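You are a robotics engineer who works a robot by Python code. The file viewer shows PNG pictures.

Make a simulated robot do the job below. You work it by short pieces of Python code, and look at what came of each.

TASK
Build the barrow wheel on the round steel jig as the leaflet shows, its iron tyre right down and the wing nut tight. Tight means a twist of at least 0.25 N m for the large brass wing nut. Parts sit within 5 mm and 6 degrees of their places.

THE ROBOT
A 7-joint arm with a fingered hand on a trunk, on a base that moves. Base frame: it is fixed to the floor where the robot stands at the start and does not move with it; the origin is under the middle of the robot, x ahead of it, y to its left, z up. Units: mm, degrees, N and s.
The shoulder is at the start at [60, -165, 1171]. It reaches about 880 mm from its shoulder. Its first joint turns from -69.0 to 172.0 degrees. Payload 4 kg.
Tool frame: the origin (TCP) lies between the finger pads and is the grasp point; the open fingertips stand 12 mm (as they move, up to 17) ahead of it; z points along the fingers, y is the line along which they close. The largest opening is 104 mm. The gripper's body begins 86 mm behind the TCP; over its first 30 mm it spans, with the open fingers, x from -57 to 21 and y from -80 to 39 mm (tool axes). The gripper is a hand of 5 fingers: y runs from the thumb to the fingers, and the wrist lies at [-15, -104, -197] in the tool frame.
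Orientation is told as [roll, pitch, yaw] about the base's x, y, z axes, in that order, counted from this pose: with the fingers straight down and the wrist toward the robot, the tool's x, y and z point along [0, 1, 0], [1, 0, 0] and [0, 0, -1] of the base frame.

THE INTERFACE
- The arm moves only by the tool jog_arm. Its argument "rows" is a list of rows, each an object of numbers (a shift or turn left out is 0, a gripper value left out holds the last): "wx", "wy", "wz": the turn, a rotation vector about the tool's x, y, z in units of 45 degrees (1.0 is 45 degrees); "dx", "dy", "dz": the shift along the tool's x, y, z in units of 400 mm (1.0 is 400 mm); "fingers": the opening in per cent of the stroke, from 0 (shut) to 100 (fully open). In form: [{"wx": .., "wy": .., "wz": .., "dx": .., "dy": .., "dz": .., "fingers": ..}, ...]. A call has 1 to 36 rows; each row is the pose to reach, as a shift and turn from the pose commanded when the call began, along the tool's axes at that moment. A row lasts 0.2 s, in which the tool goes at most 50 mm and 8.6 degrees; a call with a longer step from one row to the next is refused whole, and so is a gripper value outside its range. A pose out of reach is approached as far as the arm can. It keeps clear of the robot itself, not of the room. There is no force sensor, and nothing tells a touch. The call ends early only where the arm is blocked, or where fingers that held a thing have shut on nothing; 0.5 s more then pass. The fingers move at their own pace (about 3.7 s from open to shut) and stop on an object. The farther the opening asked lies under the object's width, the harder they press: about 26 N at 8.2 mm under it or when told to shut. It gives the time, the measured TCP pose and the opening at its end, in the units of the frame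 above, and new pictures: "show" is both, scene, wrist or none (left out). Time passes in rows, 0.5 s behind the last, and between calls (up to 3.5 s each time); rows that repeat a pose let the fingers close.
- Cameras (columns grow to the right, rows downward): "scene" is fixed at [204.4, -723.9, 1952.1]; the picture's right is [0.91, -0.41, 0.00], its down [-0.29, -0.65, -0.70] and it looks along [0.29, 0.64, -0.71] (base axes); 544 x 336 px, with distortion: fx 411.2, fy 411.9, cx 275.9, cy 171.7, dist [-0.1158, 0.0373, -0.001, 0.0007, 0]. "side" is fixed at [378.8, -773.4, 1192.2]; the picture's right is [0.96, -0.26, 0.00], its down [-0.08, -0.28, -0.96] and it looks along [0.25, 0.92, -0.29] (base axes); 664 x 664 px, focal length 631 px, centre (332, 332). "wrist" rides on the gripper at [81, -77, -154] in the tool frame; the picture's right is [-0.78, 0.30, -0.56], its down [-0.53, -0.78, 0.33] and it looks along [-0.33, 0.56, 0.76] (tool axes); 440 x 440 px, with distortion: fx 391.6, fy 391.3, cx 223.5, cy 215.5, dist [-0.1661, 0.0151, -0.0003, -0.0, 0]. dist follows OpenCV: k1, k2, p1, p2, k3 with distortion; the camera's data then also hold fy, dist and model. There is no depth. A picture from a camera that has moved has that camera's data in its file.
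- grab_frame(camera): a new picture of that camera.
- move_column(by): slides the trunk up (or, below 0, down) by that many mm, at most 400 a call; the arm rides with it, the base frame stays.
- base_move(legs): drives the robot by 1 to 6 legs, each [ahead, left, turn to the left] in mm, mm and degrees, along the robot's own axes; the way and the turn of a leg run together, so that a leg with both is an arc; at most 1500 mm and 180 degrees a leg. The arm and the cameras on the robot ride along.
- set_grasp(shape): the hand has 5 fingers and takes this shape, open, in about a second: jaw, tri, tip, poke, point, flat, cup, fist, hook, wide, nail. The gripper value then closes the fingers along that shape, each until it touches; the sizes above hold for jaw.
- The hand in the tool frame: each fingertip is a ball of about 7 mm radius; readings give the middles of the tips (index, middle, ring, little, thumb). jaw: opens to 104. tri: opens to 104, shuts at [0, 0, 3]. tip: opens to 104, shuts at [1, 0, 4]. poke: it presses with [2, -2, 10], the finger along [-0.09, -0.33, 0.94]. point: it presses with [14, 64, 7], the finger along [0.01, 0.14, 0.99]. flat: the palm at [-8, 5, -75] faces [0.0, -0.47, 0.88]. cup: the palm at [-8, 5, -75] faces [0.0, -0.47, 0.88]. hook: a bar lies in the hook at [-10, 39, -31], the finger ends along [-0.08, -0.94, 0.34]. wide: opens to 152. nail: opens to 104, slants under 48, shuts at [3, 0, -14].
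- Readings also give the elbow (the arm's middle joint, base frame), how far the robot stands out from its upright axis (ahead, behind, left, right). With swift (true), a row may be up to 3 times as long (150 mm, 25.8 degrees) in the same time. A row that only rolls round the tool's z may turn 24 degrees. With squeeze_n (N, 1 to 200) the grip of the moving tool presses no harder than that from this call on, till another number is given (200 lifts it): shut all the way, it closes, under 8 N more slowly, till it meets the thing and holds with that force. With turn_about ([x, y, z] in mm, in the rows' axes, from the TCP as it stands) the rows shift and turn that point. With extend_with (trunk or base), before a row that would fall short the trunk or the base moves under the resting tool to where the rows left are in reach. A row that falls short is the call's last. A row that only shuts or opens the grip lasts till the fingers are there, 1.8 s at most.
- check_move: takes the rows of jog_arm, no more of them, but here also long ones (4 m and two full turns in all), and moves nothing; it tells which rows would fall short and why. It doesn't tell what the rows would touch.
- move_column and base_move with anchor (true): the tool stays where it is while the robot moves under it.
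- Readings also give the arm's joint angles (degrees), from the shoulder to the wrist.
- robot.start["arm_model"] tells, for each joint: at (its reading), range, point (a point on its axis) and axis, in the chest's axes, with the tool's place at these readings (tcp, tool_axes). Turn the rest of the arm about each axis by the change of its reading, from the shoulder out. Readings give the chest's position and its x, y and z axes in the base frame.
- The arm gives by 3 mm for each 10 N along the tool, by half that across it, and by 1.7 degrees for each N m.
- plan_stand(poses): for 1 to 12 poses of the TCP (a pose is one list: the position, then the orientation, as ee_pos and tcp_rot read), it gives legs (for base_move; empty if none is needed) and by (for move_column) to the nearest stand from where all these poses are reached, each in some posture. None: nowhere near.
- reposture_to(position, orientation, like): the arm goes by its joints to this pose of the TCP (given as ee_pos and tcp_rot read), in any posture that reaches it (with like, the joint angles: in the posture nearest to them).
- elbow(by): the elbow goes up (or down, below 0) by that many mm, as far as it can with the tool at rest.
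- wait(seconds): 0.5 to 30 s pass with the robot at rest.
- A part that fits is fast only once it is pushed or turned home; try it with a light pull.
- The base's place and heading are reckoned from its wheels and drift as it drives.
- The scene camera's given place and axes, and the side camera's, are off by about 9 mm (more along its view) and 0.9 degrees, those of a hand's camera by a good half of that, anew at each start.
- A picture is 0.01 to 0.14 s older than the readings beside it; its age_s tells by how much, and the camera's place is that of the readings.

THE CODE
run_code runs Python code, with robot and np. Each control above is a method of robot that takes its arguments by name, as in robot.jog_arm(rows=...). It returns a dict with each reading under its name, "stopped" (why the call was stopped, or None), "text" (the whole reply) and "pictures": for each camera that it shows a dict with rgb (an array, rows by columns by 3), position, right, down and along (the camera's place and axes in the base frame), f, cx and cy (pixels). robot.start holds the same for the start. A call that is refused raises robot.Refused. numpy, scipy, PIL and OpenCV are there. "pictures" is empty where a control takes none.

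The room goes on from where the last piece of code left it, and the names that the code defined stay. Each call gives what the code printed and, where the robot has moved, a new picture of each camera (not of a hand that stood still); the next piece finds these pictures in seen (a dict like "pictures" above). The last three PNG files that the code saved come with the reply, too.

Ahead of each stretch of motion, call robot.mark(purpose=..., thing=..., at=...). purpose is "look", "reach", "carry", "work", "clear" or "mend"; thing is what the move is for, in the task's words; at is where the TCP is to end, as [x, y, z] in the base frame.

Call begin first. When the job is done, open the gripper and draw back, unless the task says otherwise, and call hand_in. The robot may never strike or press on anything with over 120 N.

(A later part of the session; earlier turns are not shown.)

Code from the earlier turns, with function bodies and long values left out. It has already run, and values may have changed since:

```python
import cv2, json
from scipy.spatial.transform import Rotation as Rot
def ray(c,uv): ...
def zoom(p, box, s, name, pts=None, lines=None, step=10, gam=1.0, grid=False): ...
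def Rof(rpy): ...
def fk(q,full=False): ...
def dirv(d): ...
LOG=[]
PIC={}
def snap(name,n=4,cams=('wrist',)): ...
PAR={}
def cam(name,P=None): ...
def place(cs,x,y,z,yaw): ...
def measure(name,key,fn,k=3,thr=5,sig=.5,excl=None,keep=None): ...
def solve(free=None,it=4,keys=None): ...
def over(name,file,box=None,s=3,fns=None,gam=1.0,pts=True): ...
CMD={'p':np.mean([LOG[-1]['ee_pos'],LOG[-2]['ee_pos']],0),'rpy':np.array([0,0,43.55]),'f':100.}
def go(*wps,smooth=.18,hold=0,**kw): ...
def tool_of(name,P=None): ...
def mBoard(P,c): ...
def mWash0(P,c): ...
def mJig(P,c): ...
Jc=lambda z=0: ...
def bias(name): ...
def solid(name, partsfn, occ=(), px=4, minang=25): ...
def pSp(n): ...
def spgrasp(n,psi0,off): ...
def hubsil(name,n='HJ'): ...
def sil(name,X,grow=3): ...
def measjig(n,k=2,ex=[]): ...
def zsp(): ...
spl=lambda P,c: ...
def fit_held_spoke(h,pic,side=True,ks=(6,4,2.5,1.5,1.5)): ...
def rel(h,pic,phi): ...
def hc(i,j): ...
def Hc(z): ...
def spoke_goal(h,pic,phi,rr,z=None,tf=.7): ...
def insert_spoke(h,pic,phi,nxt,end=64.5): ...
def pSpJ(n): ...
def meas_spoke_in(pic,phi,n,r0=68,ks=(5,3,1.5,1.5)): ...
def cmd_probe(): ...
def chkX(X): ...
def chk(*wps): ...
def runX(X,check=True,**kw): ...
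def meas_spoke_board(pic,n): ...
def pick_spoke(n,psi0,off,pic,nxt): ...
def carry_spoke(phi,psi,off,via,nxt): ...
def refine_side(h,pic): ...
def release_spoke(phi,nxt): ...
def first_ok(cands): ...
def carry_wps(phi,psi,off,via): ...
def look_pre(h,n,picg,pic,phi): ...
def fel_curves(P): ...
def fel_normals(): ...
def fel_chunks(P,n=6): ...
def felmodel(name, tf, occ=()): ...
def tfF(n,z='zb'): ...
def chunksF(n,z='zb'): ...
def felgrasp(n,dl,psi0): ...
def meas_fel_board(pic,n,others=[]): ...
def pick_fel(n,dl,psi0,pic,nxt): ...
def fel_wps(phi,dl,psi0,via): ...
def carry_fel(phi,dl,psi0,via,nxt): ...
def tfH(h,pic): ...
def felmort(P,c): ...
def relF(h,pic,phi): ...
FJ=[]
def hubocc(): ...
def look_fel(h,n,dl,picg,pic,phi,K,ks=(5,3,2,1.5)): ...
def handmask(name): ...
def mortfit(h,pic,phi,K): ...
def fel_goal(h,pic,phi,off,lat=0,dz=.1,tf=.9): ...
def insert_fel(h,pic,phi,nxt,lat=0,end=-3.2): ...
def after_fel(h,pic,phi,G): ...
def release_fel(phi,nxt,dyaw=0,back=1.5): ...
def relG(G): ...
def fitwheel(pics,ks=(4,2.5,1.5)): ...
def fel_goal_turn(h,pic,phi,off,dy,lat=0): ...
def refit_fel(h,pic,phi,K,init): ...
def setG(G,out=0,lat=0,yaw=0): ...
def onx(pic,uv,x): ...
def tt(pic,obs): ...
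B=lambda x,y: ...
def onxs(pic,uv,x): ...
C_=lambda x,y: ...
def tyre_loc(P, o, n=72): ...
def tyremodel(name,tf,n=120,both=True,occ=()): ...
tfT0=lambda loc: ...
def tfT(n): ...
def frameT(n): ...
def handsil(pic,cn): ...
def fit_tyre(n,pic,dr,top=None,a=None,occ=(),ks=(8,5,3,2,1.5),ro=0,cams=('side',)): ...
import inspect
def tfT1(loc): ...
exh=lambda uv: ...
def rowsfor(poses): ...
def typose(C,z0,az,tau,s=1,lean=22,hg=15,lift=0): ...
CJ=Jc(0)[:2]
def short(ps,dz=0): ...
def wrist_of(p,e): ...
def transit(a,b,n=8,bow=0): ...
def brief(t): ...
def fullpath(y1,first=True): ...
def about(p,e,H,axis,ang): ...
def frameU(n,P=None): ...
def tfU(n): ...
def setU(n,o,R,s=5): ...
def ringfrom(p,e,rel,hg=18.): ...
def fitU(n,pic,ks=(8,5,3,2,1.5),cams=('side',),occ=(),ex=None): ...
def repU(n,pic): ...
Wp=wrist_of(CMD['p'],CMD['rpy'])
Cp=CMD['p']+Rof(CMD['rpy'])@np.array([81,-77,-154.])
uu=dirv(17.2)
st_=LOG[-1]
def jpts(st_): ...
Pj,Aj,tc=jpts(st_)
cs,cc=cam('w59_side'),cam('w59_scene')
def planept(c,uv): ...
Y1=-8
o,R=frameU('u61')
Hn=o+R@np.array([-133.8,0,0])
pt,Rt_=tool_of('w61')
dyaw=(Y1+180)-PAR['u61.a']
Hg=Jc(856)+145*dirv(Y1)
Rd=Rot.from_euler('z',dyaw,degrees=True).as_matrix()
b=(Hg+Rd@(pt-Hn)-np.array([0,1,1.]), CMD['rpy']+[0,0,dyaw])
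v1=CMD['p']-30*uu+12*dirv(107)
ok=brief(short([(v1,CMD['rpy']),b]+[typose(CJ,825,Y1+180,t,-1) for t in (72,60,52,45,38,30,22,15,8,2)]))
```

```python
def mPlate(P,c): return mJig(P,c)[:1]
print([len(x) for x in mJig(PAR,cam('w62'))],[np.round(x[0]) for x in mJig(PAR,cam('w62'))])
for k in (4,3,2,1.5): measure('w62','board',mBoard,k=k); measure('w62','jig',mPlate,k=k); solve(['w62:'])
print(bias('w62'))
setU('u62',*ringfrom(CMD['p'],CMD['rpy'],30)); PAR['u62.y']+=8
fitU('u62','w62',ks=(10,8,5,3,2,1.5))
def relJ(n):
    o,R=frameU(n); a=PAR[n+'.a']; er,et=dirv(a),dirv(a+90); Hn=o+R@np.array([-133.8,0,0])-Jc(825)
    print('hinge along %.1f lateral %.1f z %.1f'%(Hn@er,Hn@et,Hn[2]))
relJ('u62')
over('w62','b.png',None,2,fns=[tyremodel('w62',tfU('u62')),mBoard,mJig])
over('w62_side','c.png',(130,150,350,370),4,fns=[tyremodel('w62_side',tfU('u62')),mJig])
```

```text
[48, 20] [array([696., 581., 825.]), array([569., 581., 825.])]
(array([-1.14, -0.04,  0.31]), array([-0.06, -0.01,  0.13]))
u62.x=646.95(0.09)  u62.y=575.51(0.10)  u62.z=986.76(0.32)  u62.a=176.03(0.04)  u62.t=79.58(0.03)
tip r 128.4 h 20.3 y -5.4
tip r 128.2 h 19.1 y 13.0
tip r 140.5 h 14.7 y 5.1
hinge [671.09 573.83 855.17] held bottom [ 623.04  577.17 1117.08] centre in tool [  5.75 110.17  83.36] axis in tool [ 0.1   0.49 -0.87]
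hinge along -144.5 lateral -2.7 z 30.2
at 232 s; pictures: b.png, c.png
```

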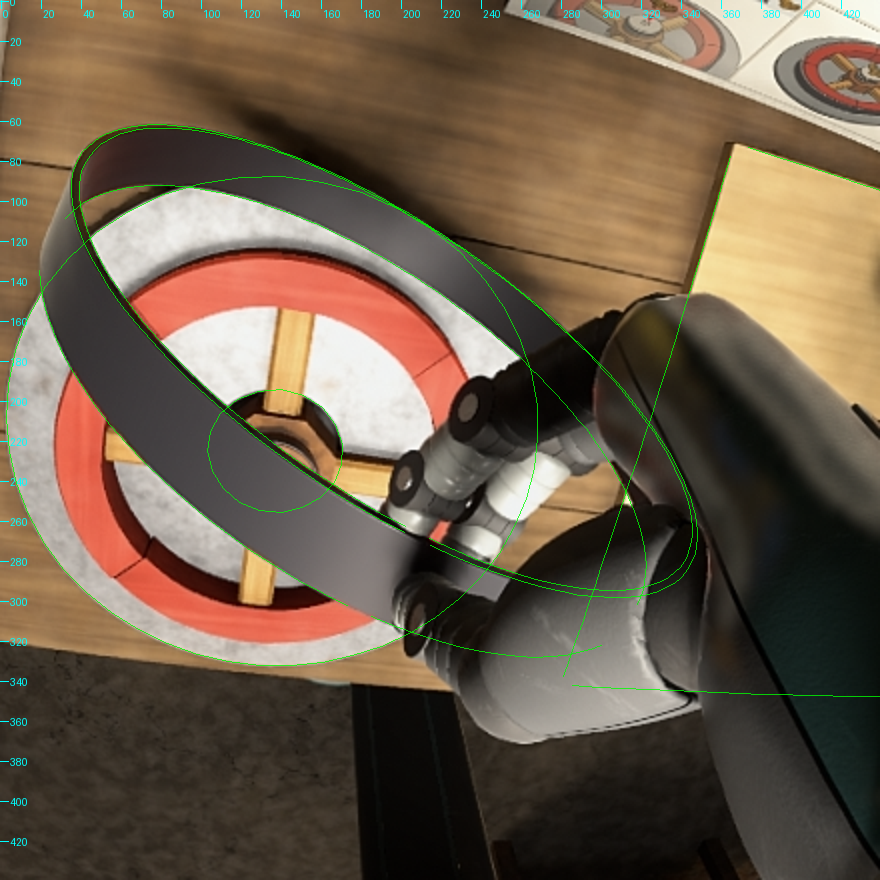

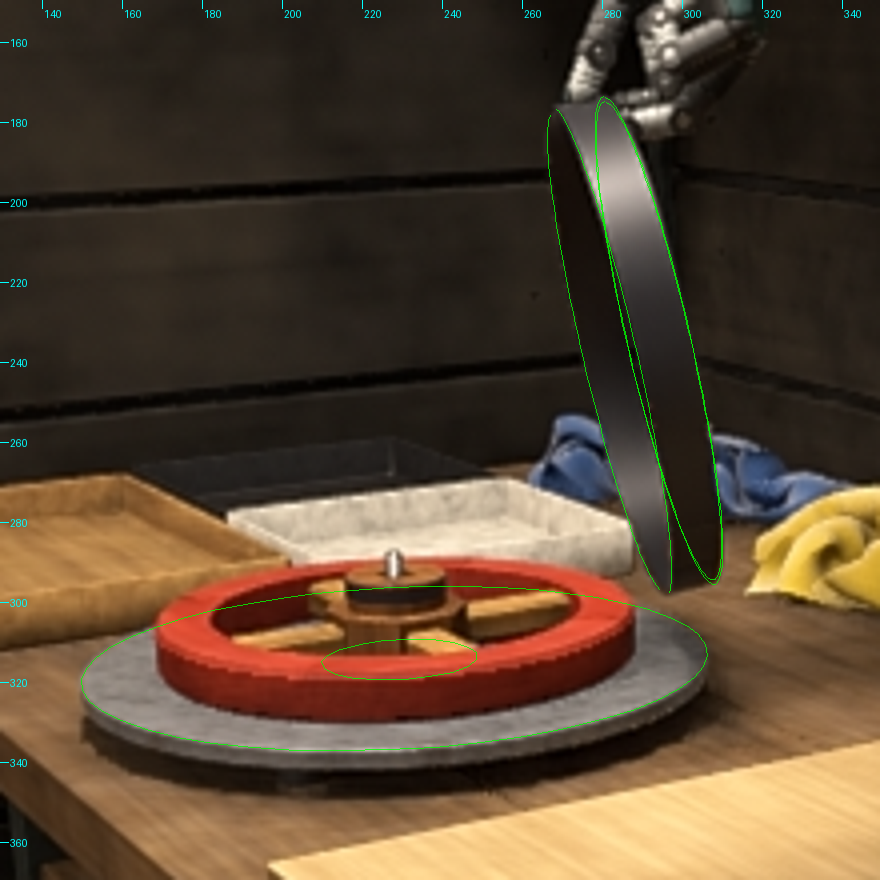

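```python
o,R=frameU('u62'); a=PAR['u62.a']; er,et=dirv(a),dirv(a+90); pt,Rt_=tool_of('w62'); B62=pt-CMD['p']
Hn=o+R@np.array([-133.8,0,0]); Hg=Jc(825.)-139.5*er
gl=np.array([0.4,2.1,2.0])   # middle of the pinch in the tool frame
mid=pt+Rt_@gl; ml=R.T@(mid-Hn); print('mid in hinge frame',ml)
t0_=PAR['u62.t']
def laypose(t,Hg,e):
    Rr=Rot.from_euler('ZYX',[a,-t,0],degrees=True).as_matrix()
    return Hg+Rr@ml-Rof(e)@gl
ps=[]
for t in np.linspace(t0_,18,11):
    f_=(t0_-t)/(t0_-18)
    e_=np.array([0,t-(29.44+(22-29.44)*f_),-10.2+(a-180+10.2)*f_])
    ps.append((laypose(t,Hg,e_)-B62,e_))
print(ps[0],ps[-1])
ok=brief(short(ps+[typose(CJ,825,a,t,-1) for t in (12,8,2)])); print(ok)
if ok=='OK':
    go(dict(p=ps[0][0],rpy=ps[0][1],v=35),*[dict(p=p_,rpy=e_,v=110,w=22) for p_,e_ in ps[1:]],smooth=.25,hold=1)
    snap('w63',cams=('wrist','side','scene'))
    print(LOG[-1]['fingertips'])
```

```text
mid in hinge frame [268.     4.52  17.2 ]
(array([ 635.36,  568.77, 1094.28]), array([  0.  ,  50.14, -10.2 ])) (array([415.51, 584.06, 925.71]), array([ 0.  , -4.  , -3.97]))
OK
t 237.2 cmd [415.51 584.06 925.71   0.    -4.    -3.97   0.  ] err [-0.41  1.64  0.19] [ 0.    0.4  -0.33] w 6.3 q [82.7, 7.6, -108.4, 113.3, -121.3, 113.0, -24.8]
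[[5.3, 6.2, 1.8], [-8.8, 6.5, 1.5], [-24.4, -5.5, -64.8], [-36.6, -6.0, -70.3], [1.1, -5.8, 0.4]]
at 237 s; pictures: scene, wrist, side
```

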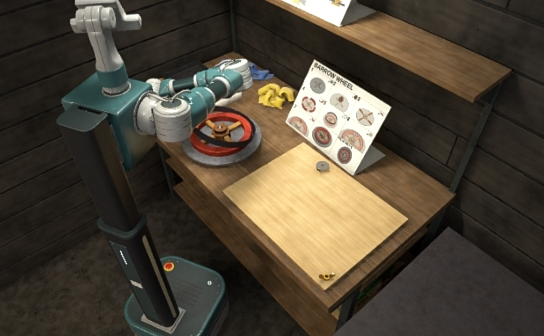

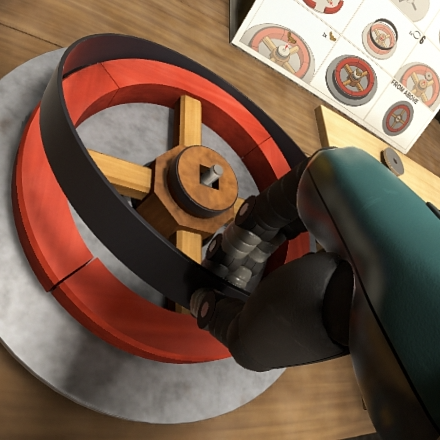

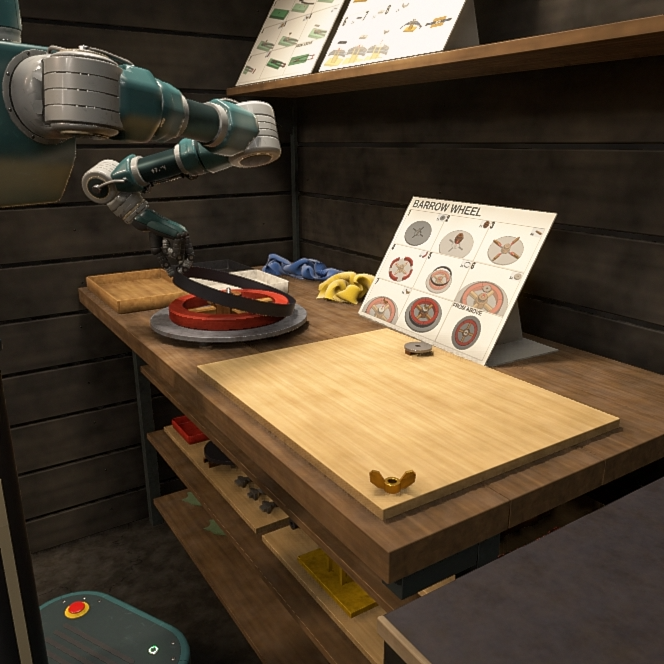

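```python
for k in (4,3,2,1.5): measure('w63','board',mBoard,k=k); measure('w63','jig',mPlate,k=k); solve(['w63:'])
print(bias('w63'))
setU('u63',*ringfrom(CMD['p'],CMD['rpy'],22))
fitU('u63','w63',ks=(6,4,3,2,1.5))
relJ('u63')
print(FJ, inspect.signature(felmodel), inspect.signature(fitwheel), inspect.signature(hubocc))
over('w63','b.png',(0,20,330,420),3,fns=[tyremodel('w63',tfU('u63')),mBoard,mJig],gam=.7)
over('w63_side','c.png',(140,230,320,350),5,fns=[tyremodel('w63_side',tfU('u63')),mJig],gam=.7)
zoom(PIC['w63'],(0,20,330,420),3,'a.png',gam=.7)
```

```text
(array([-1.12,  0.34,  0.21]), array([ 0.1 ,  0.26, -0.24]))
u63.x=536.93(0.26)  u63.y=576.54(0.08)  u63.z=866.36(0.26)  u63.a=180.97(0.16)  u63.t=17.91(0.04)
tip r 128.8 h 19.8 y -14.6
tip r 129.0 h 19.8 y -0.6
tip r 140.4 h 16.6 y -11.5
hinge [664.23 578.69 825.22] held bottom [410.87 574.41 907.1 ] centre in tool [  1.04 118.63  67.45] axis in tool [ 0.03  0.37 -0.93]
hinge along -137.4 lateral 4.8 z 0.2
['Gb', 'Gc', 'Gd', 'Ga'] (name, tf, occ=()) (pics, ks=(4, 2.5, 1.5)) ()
at 237 s; pictures: b.png, c.png, a.png
```

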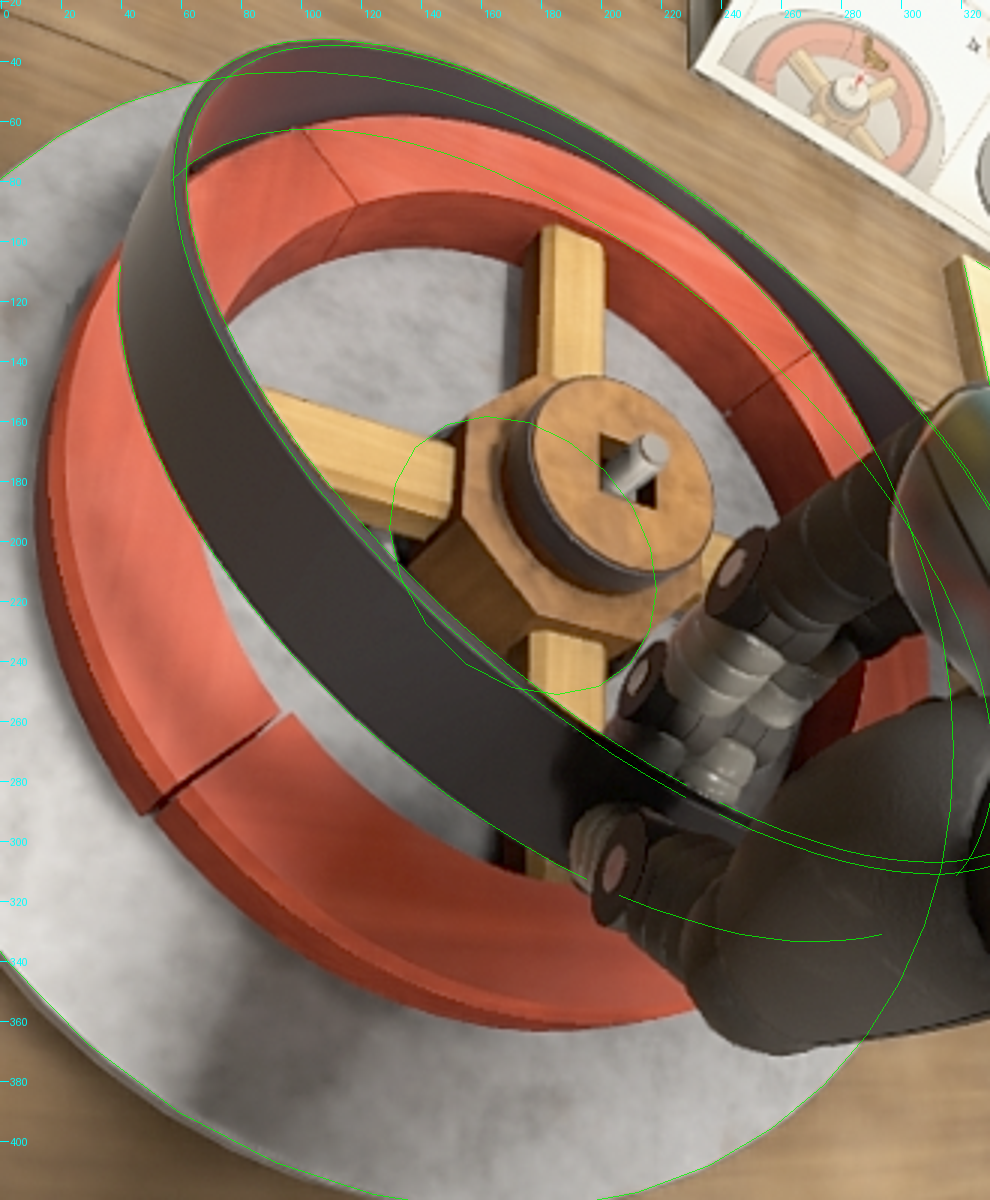

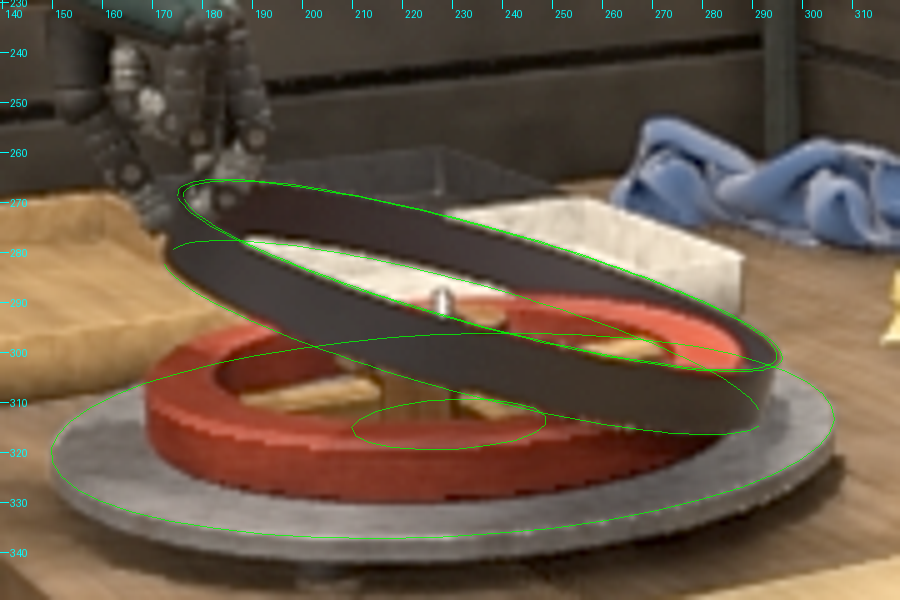

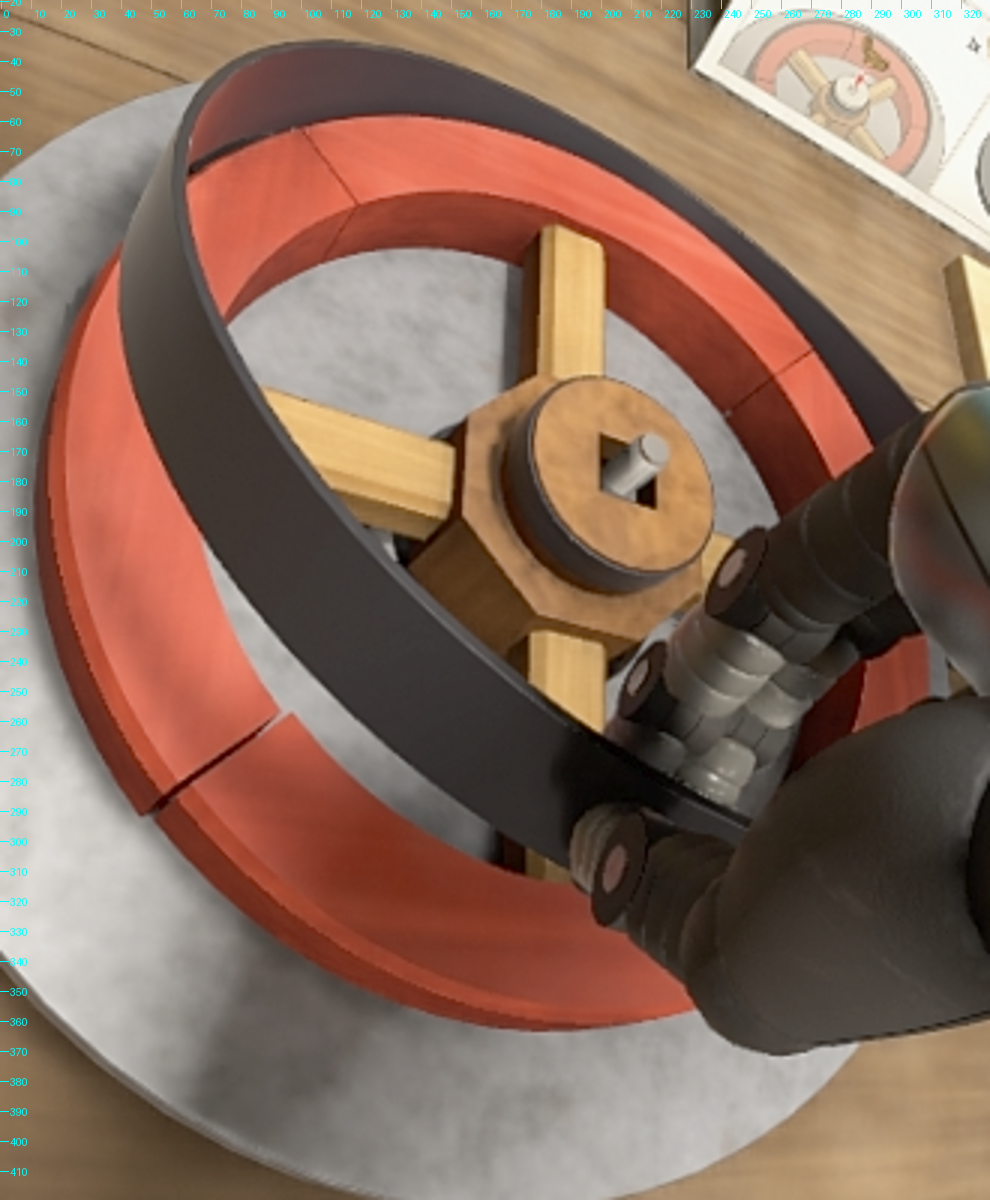

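```python
o,R=frameU('u63'); pt,Rt_=tool_of('w63'); B63=pt-CMD['p']; a=PAR['u63.a']; er=dirv(a)
Hn=o+R@np.array([-133.8,0,0]); gl=np.array([-0.3,0.3,1.0]); ml=R.T@(pt+Rt_@gl-Hn); print(ml)
Hg=Jc(825.)-132.3*er+np.array([0,2.0,0])
ps=[]
for t in (17,14,11,8):
    e_=np.array([0,t-22+(18-t)*.3,-4.]); ps.append((laypose(t,Hg,e_)-B63,e_))
print(ps)
e_=np.array([0,-15.3,-4.]); ok=brief(short(ps+[(laypose(2.5,Hg,e_)-B63,e_)])); print(ok)
if ok=='OK':
    go(dict(p=ps[0][0],rpy=ps[0][1],v=20),*[dict(p=p_,rpy=e_,v=40) for p_,e_ in ps[1:]])
    snap('w64',cams=('wrist','side','scene'))
    print(LOG[-1]['fingertips'])
    for k in (4,3,2,1.5): measure('w64','board',mBoard,k=k); measure('w64','jig',mPlate,k=k); solve(['w64:'])
    print(bias('w64'))
    setU('u64',*ringfrom(CMD['p'],CMD['rpy'],19))
    fitU('u64','w64',ks=(6,4,3,2,1.5)); relJ('u64')
    over('w64','b.png',(0,0,330,400),3,fns=[tyremodel('w64',tfU('u64')),mBoard,mJig],gam=.7)
    over('w64_side','c.png',(140,230,320,350),5,fns=[tyremodel('w64_side',tfU('u64')),mJig],gam=.7)
    zoom(PIC['w64'],(0,0,330,400),3,'a.png',gam=.7)
```

```text
[267.96  -9.6   18.22]
[(array([408.73, 590.72, 921.53]), array([ 0. , -4.7, -4. ])), (array([404.03, 590.65, 908.25]), array([ 0. , -6.8, -4. ])), (array([400.03, 590.58, 894.74]), array([ 0. , -8.9, -4. ])), (array([396.74, 590.53, 881.05]), array([  0., -11.,  -4.]))]
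OK
t 239.9 cmd [396.74 590.53 881.05   0.   -11.    -4.     0.  ] err [ 0.26  1.37 -0.85] [-0.2  0.3 -0.1] w 4.8 q [78.6, -1.5, -116.1, 105.7, -124.6, 114.7, -19.6]
[[8.6, 7.8, 2.6], [-7.5, 6.8, 2.4], [-24.4, -5.5, -64.8], [-36.6, -6.0, -70.3], [-0.4, -6.5, 0.2]]
(array([-0.99,  1.25, -0.42]), array([-0.25,  0.24, -0.21]))
u64.x=527.11(0.29)  u64.y=580.66(0.08)  u64.z=842.96(0.21)  u64.a=179.15(0.39)  u64.t=7.72(0.05)
tip r 127.8 h 19.7 y -17.3
tip r 128.6 h 19.5 y -1.2
tip r 141.8 h 17.4 y -9.1
hinge [659.68 578.69 824.98] held bottom [395.82 582.61 860.75] centre in tool [ -1.18 122.47  61.63] axis in tool [ 0.    0.32 -0.95]
hinge along -133.0 lateral 0.5 z -0.0
at 240 s; pictures: scene, wrist, side, b.png, c.png, a.png
```

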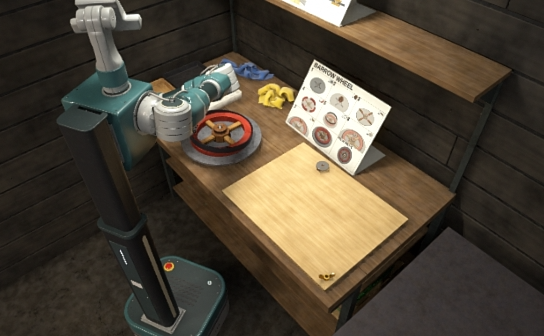

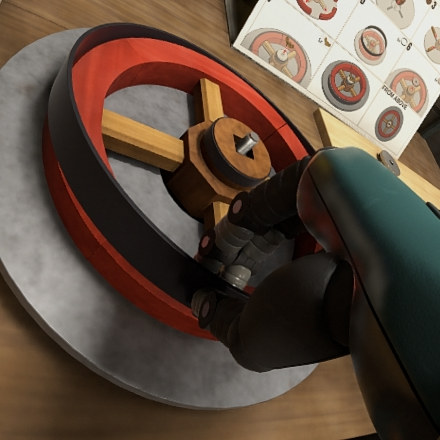

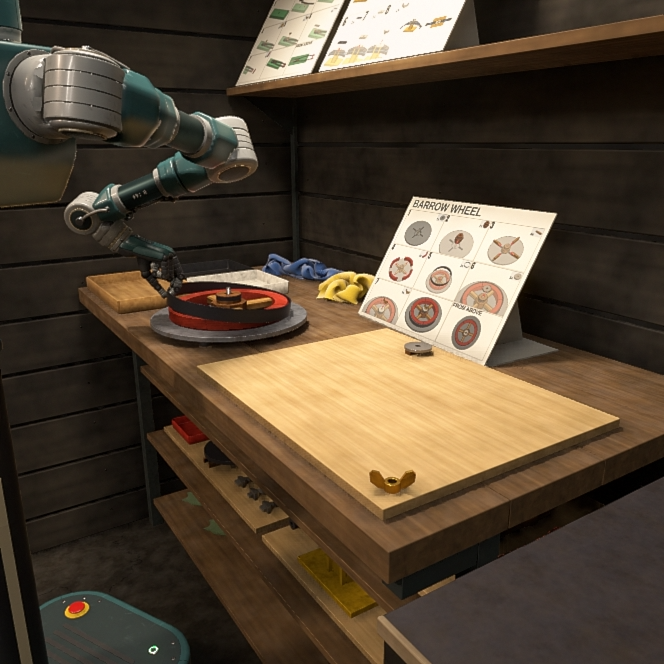

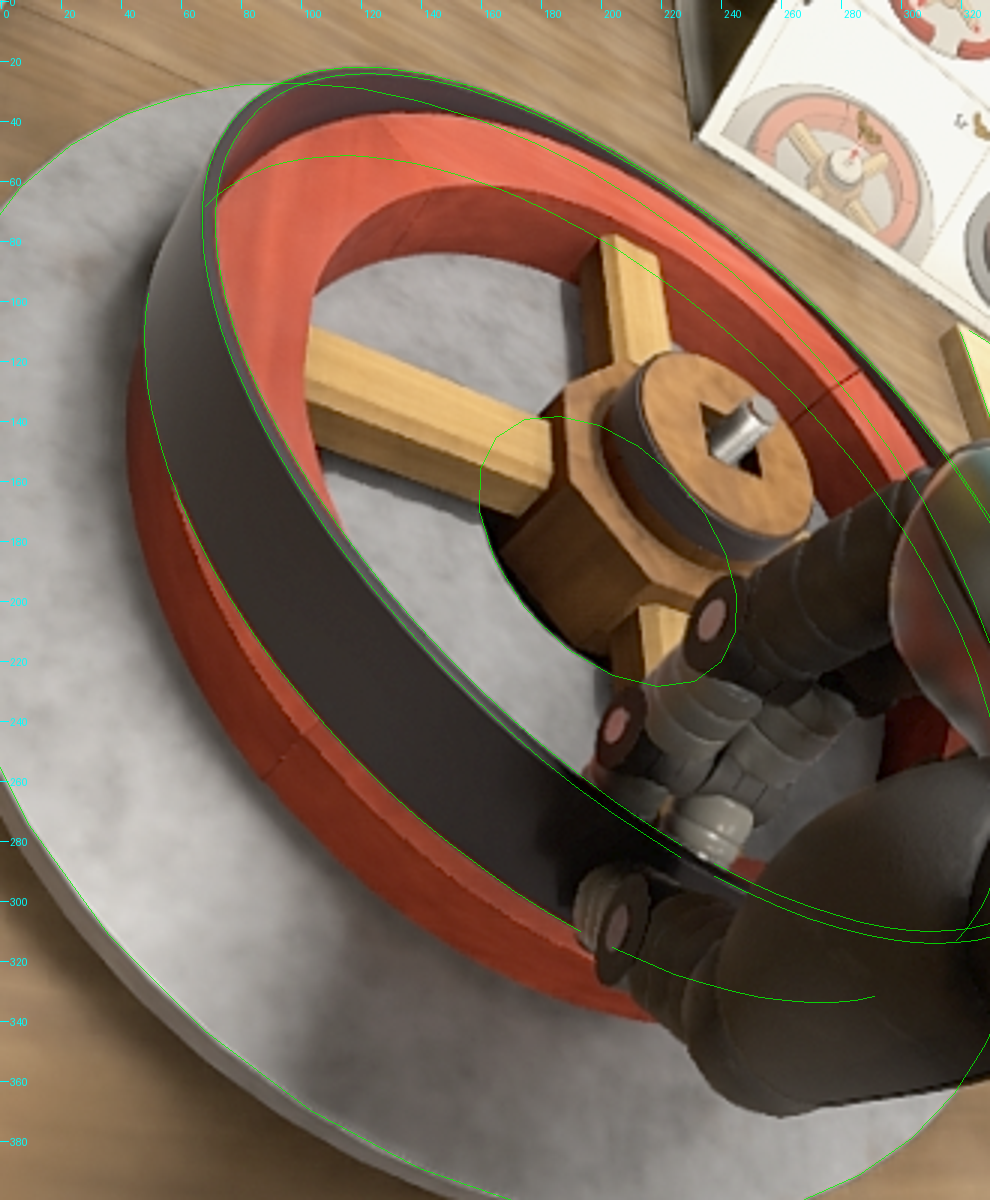

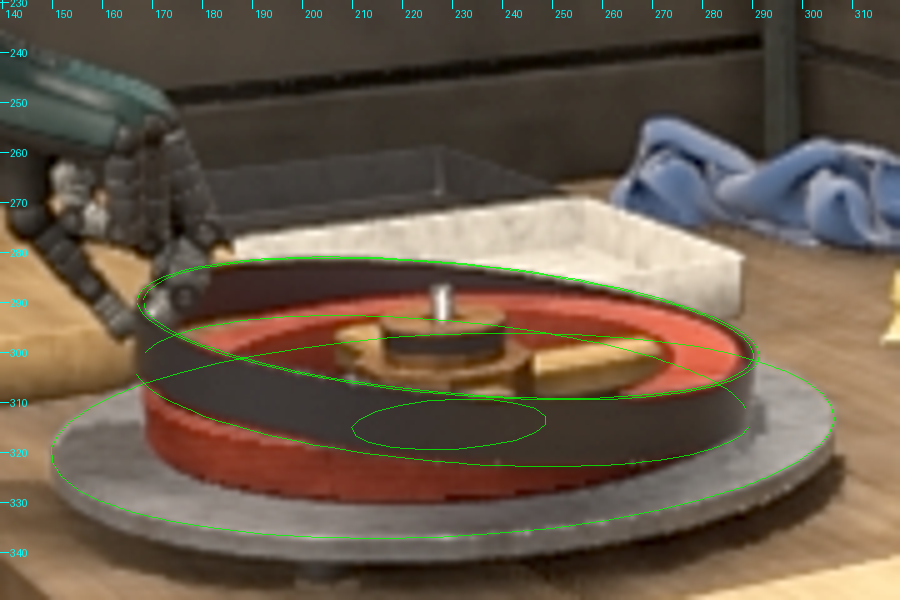

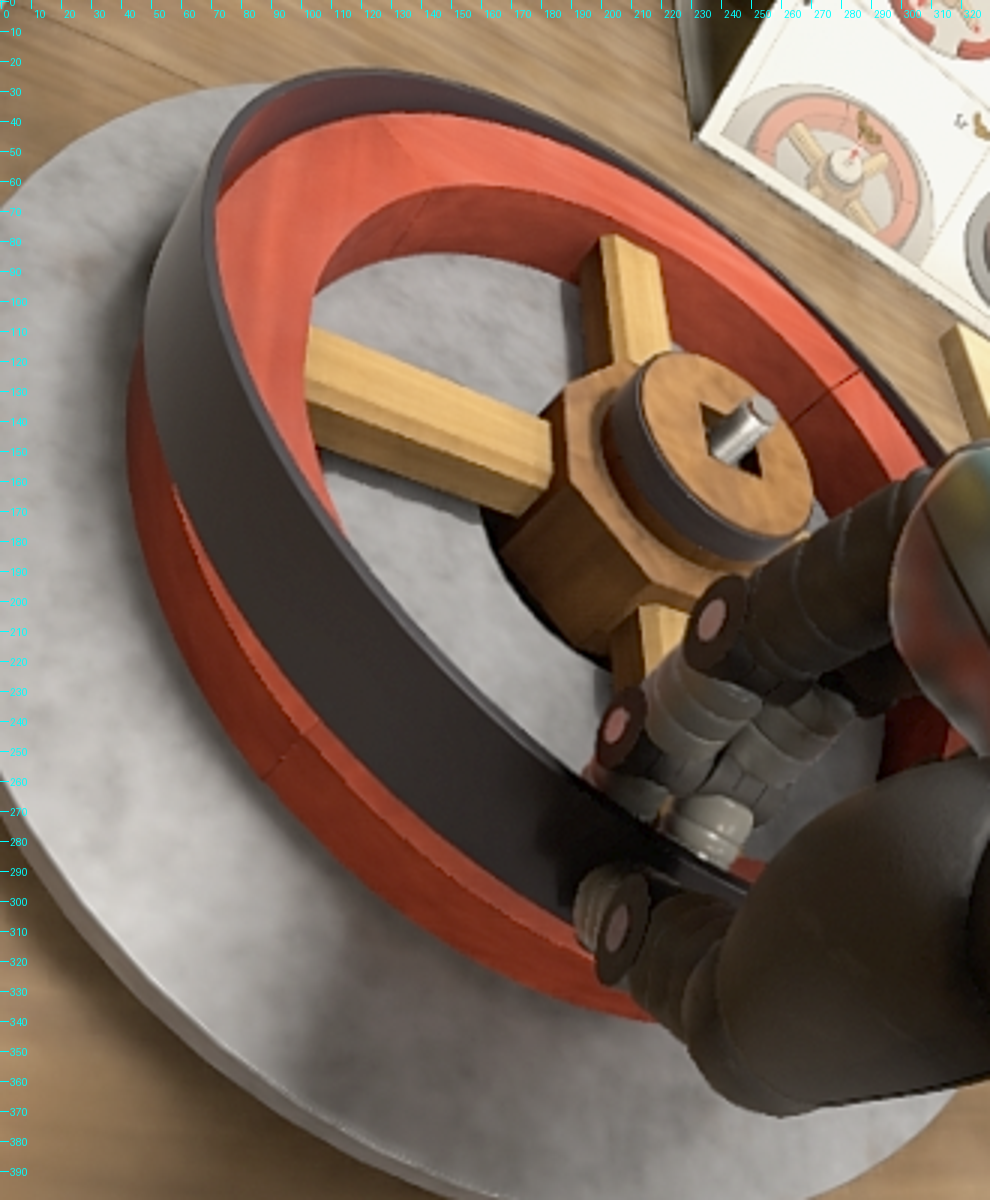

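```python
o,R=frameU('u64'); pt,Rt_=tool_of('w64'); B64=pt-CMD['p']; a=PAR['u64.a']; er=dirv(a)
Hn=o+R@np.array([-133.8,0,0]); gl=np.array([0,0.4,1.3]); ml=R.T@(pt+Rt_@gl-Hn); print(ml)
Hg=Hn.copy()
ps=[]
for t,pi_ in ((5.8,-12),(3.8,-13)):
    e_=np.array([0,pi_,-4.]); ps.append((laypose(t,Hg,e_)-B64,e_))
print(ps)
go(*[dict(p=p_,rpy=e_,v=18) for p_,e_ in ps])
snap('w65',cams=('wrist','side','scene'))
print(LOG[-1]['fingertips'])
for k in (4,3,2,1.5): measure('w65','board',mBoard,k=k); measure('w65','jig',mPlate,k=k); solve(['w65:'])
print(bias('w65'))
setU('u65',*ringfrom(CMD['p'],CMD['rpy'],17))
fitU('u65','w65',ks=(6,4,3,2,1.5)); relJ('u65')
over('w65','b.png',(0,0,330,400),3,fns=[tyremodel('w65',tfU('u65')),mBoard,mJig],gam=.7)
over('w65_side','c.png',(140,230,320,350),5,fns=[tyremodel('w65_side',tfU('u65')),mJig],gam=.7)
```

```text
[268.39  -9.12  18.56]
[(array([395.04, 590.55, 872.18]), array([  0., -12.,  -4.])), (array([393.59, 590.57, 862.89]), array([  0., -13.,  -4.]))]
t 241.8 cmd [393.59 590.57 862.89   0.   -13.    -4.     0.  ] err [0.11 0.63 0.31] [-0.2  0.   0. ] w 5.8 q [76.7, -3.7, -118.7, 102.9, -126.1, 114.8, -18.6]
[[7.7, 7.6, 3.1], [-7.5, 6.8, 2.4], [-24.4, -5.5, -64.8], [-36.6, -6.0, -70.3], [-0.4, -6.5, 0.2]]
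(array([-1.15,  0.7 ,  1.02]), array([-0.17,  0.13,  0.02]))
u65.x=526.32(0.35)  u65.y=583.36(0.12)  u65.z=833.75(0.23)  u65.a=172.82(0.70)  u65.t=4.65(0.06)
tip r 128.1 h 18.5 y 0.8
tip r 129.2 h 19.0 y 16.0
tip r 142.3 h 17.1 y 9.6
hinge [658.63 566.68 822.9 ] held bottom [395.29 599.87 844.48] centre in tool [  1.58 124.02  59.29] axis in tool [-0.01  0.3  -0.95]
hinge along -132.7 lateral -2.1 z -2.1
at 242 s; pictures: scene, wrist, side, b.png, c.png
```

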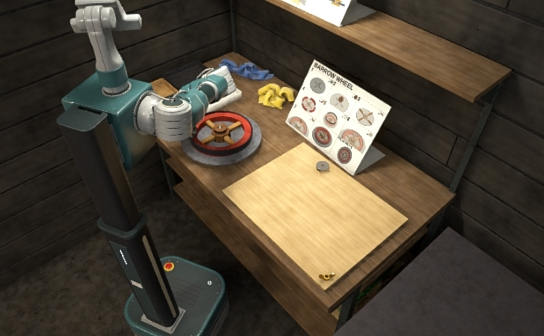

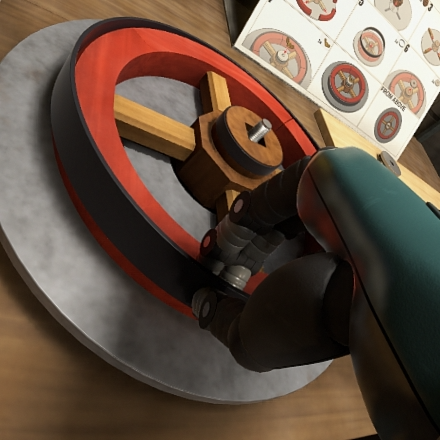

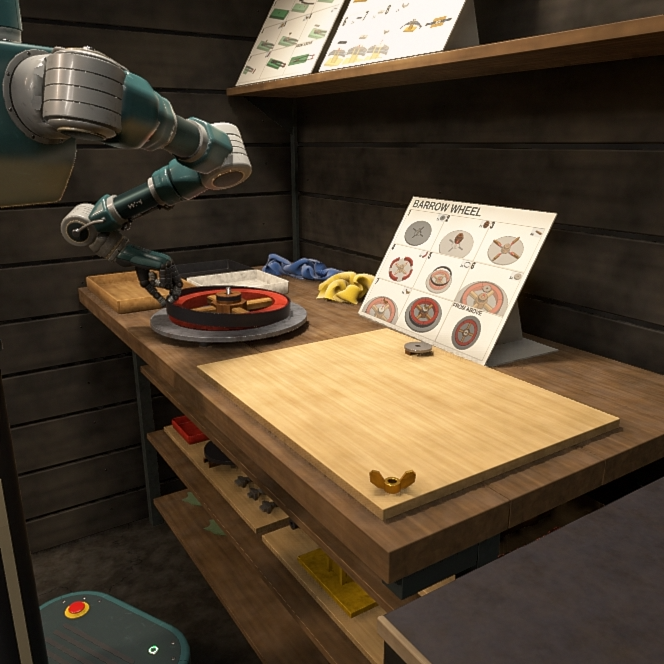

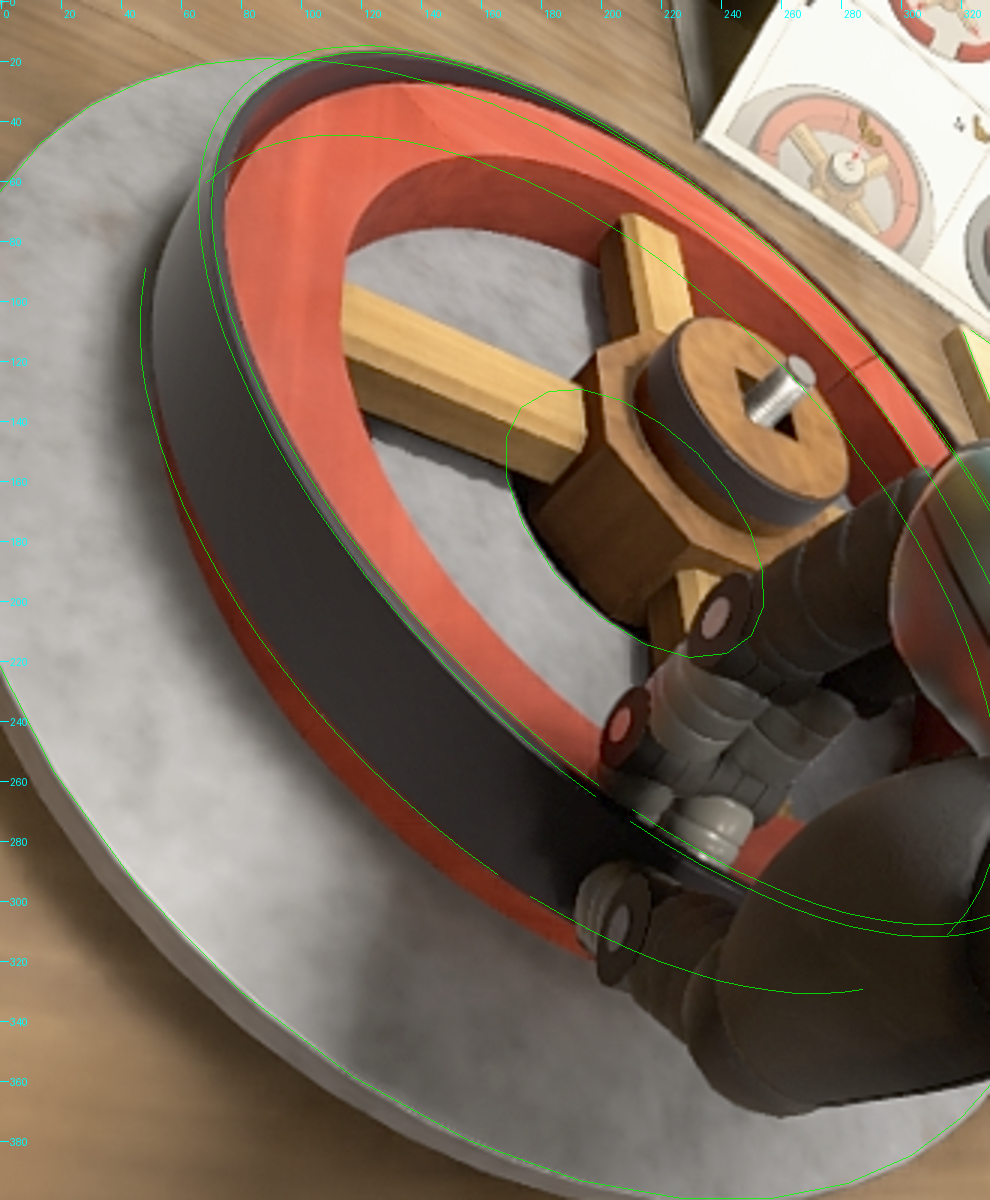

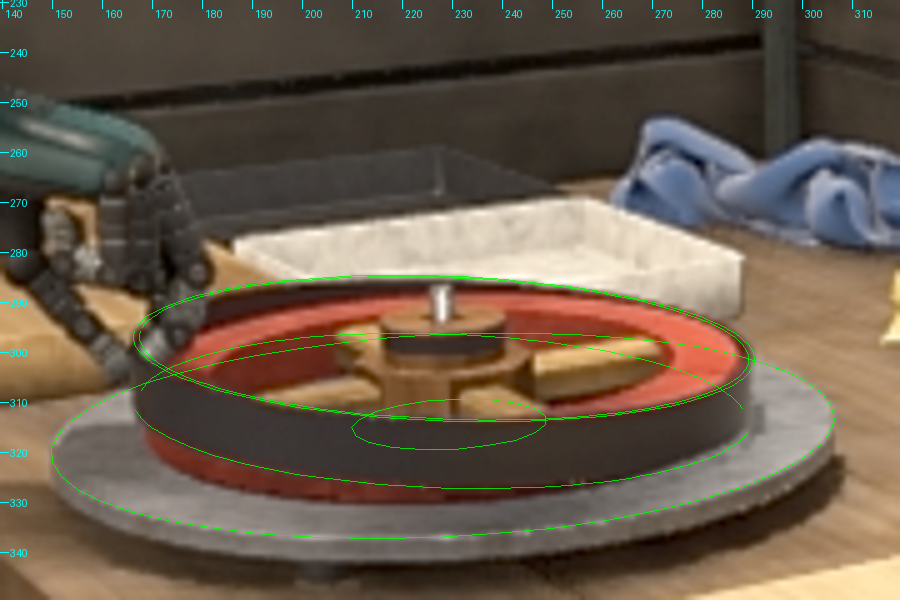

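```python
robot.mark(purpose='clear',thing='iron tyre',at=list(map(float,CMD['p']+[0,0,24])))
go(dict(f=14,t=.8),dict(d=[0,0,24],rpy=[0,-6,-4],v=50))
snap('w66',cams=('wrist','side','scene'))
for k in (4,3,2,1.5): measure('w66','board',mBoard,k=k); measure('w66','jig',mPlate,k=k); solve(['w66:'])
print(bias('w66'))
def tfTJ(loc): return lambda P,c: place(loc(P,c),Jc(0)[0],Jc(0)[1],P['zj'],0)
over('w66','b.png',(0,0,330,400),3,fns=[tyremodel('w66',tfTJ),mBoard,mJig],gam=.7)
over('w66_side','c.png',(140,230,320,350),5,fns=[tyremodel('w66_side',tfTJ),mJig],gam=.7)
```

```text
t 244.8 cmd [393.59 590.57 886.89   0.    -6.    -4.    14.  ] err [-1.19 -1.17  0.21] [-0.2  0.   0.1] w 12.8 q [82.5, 0.0, -116.2, 108.0, -120.2, 108.8, -19.2]
(array([-1.51, -0.05, -0.58]), array([-0.15,  0.04,  0.07]))
at 245 s; pictures: scene, wrist, side, b.png, c.png
```

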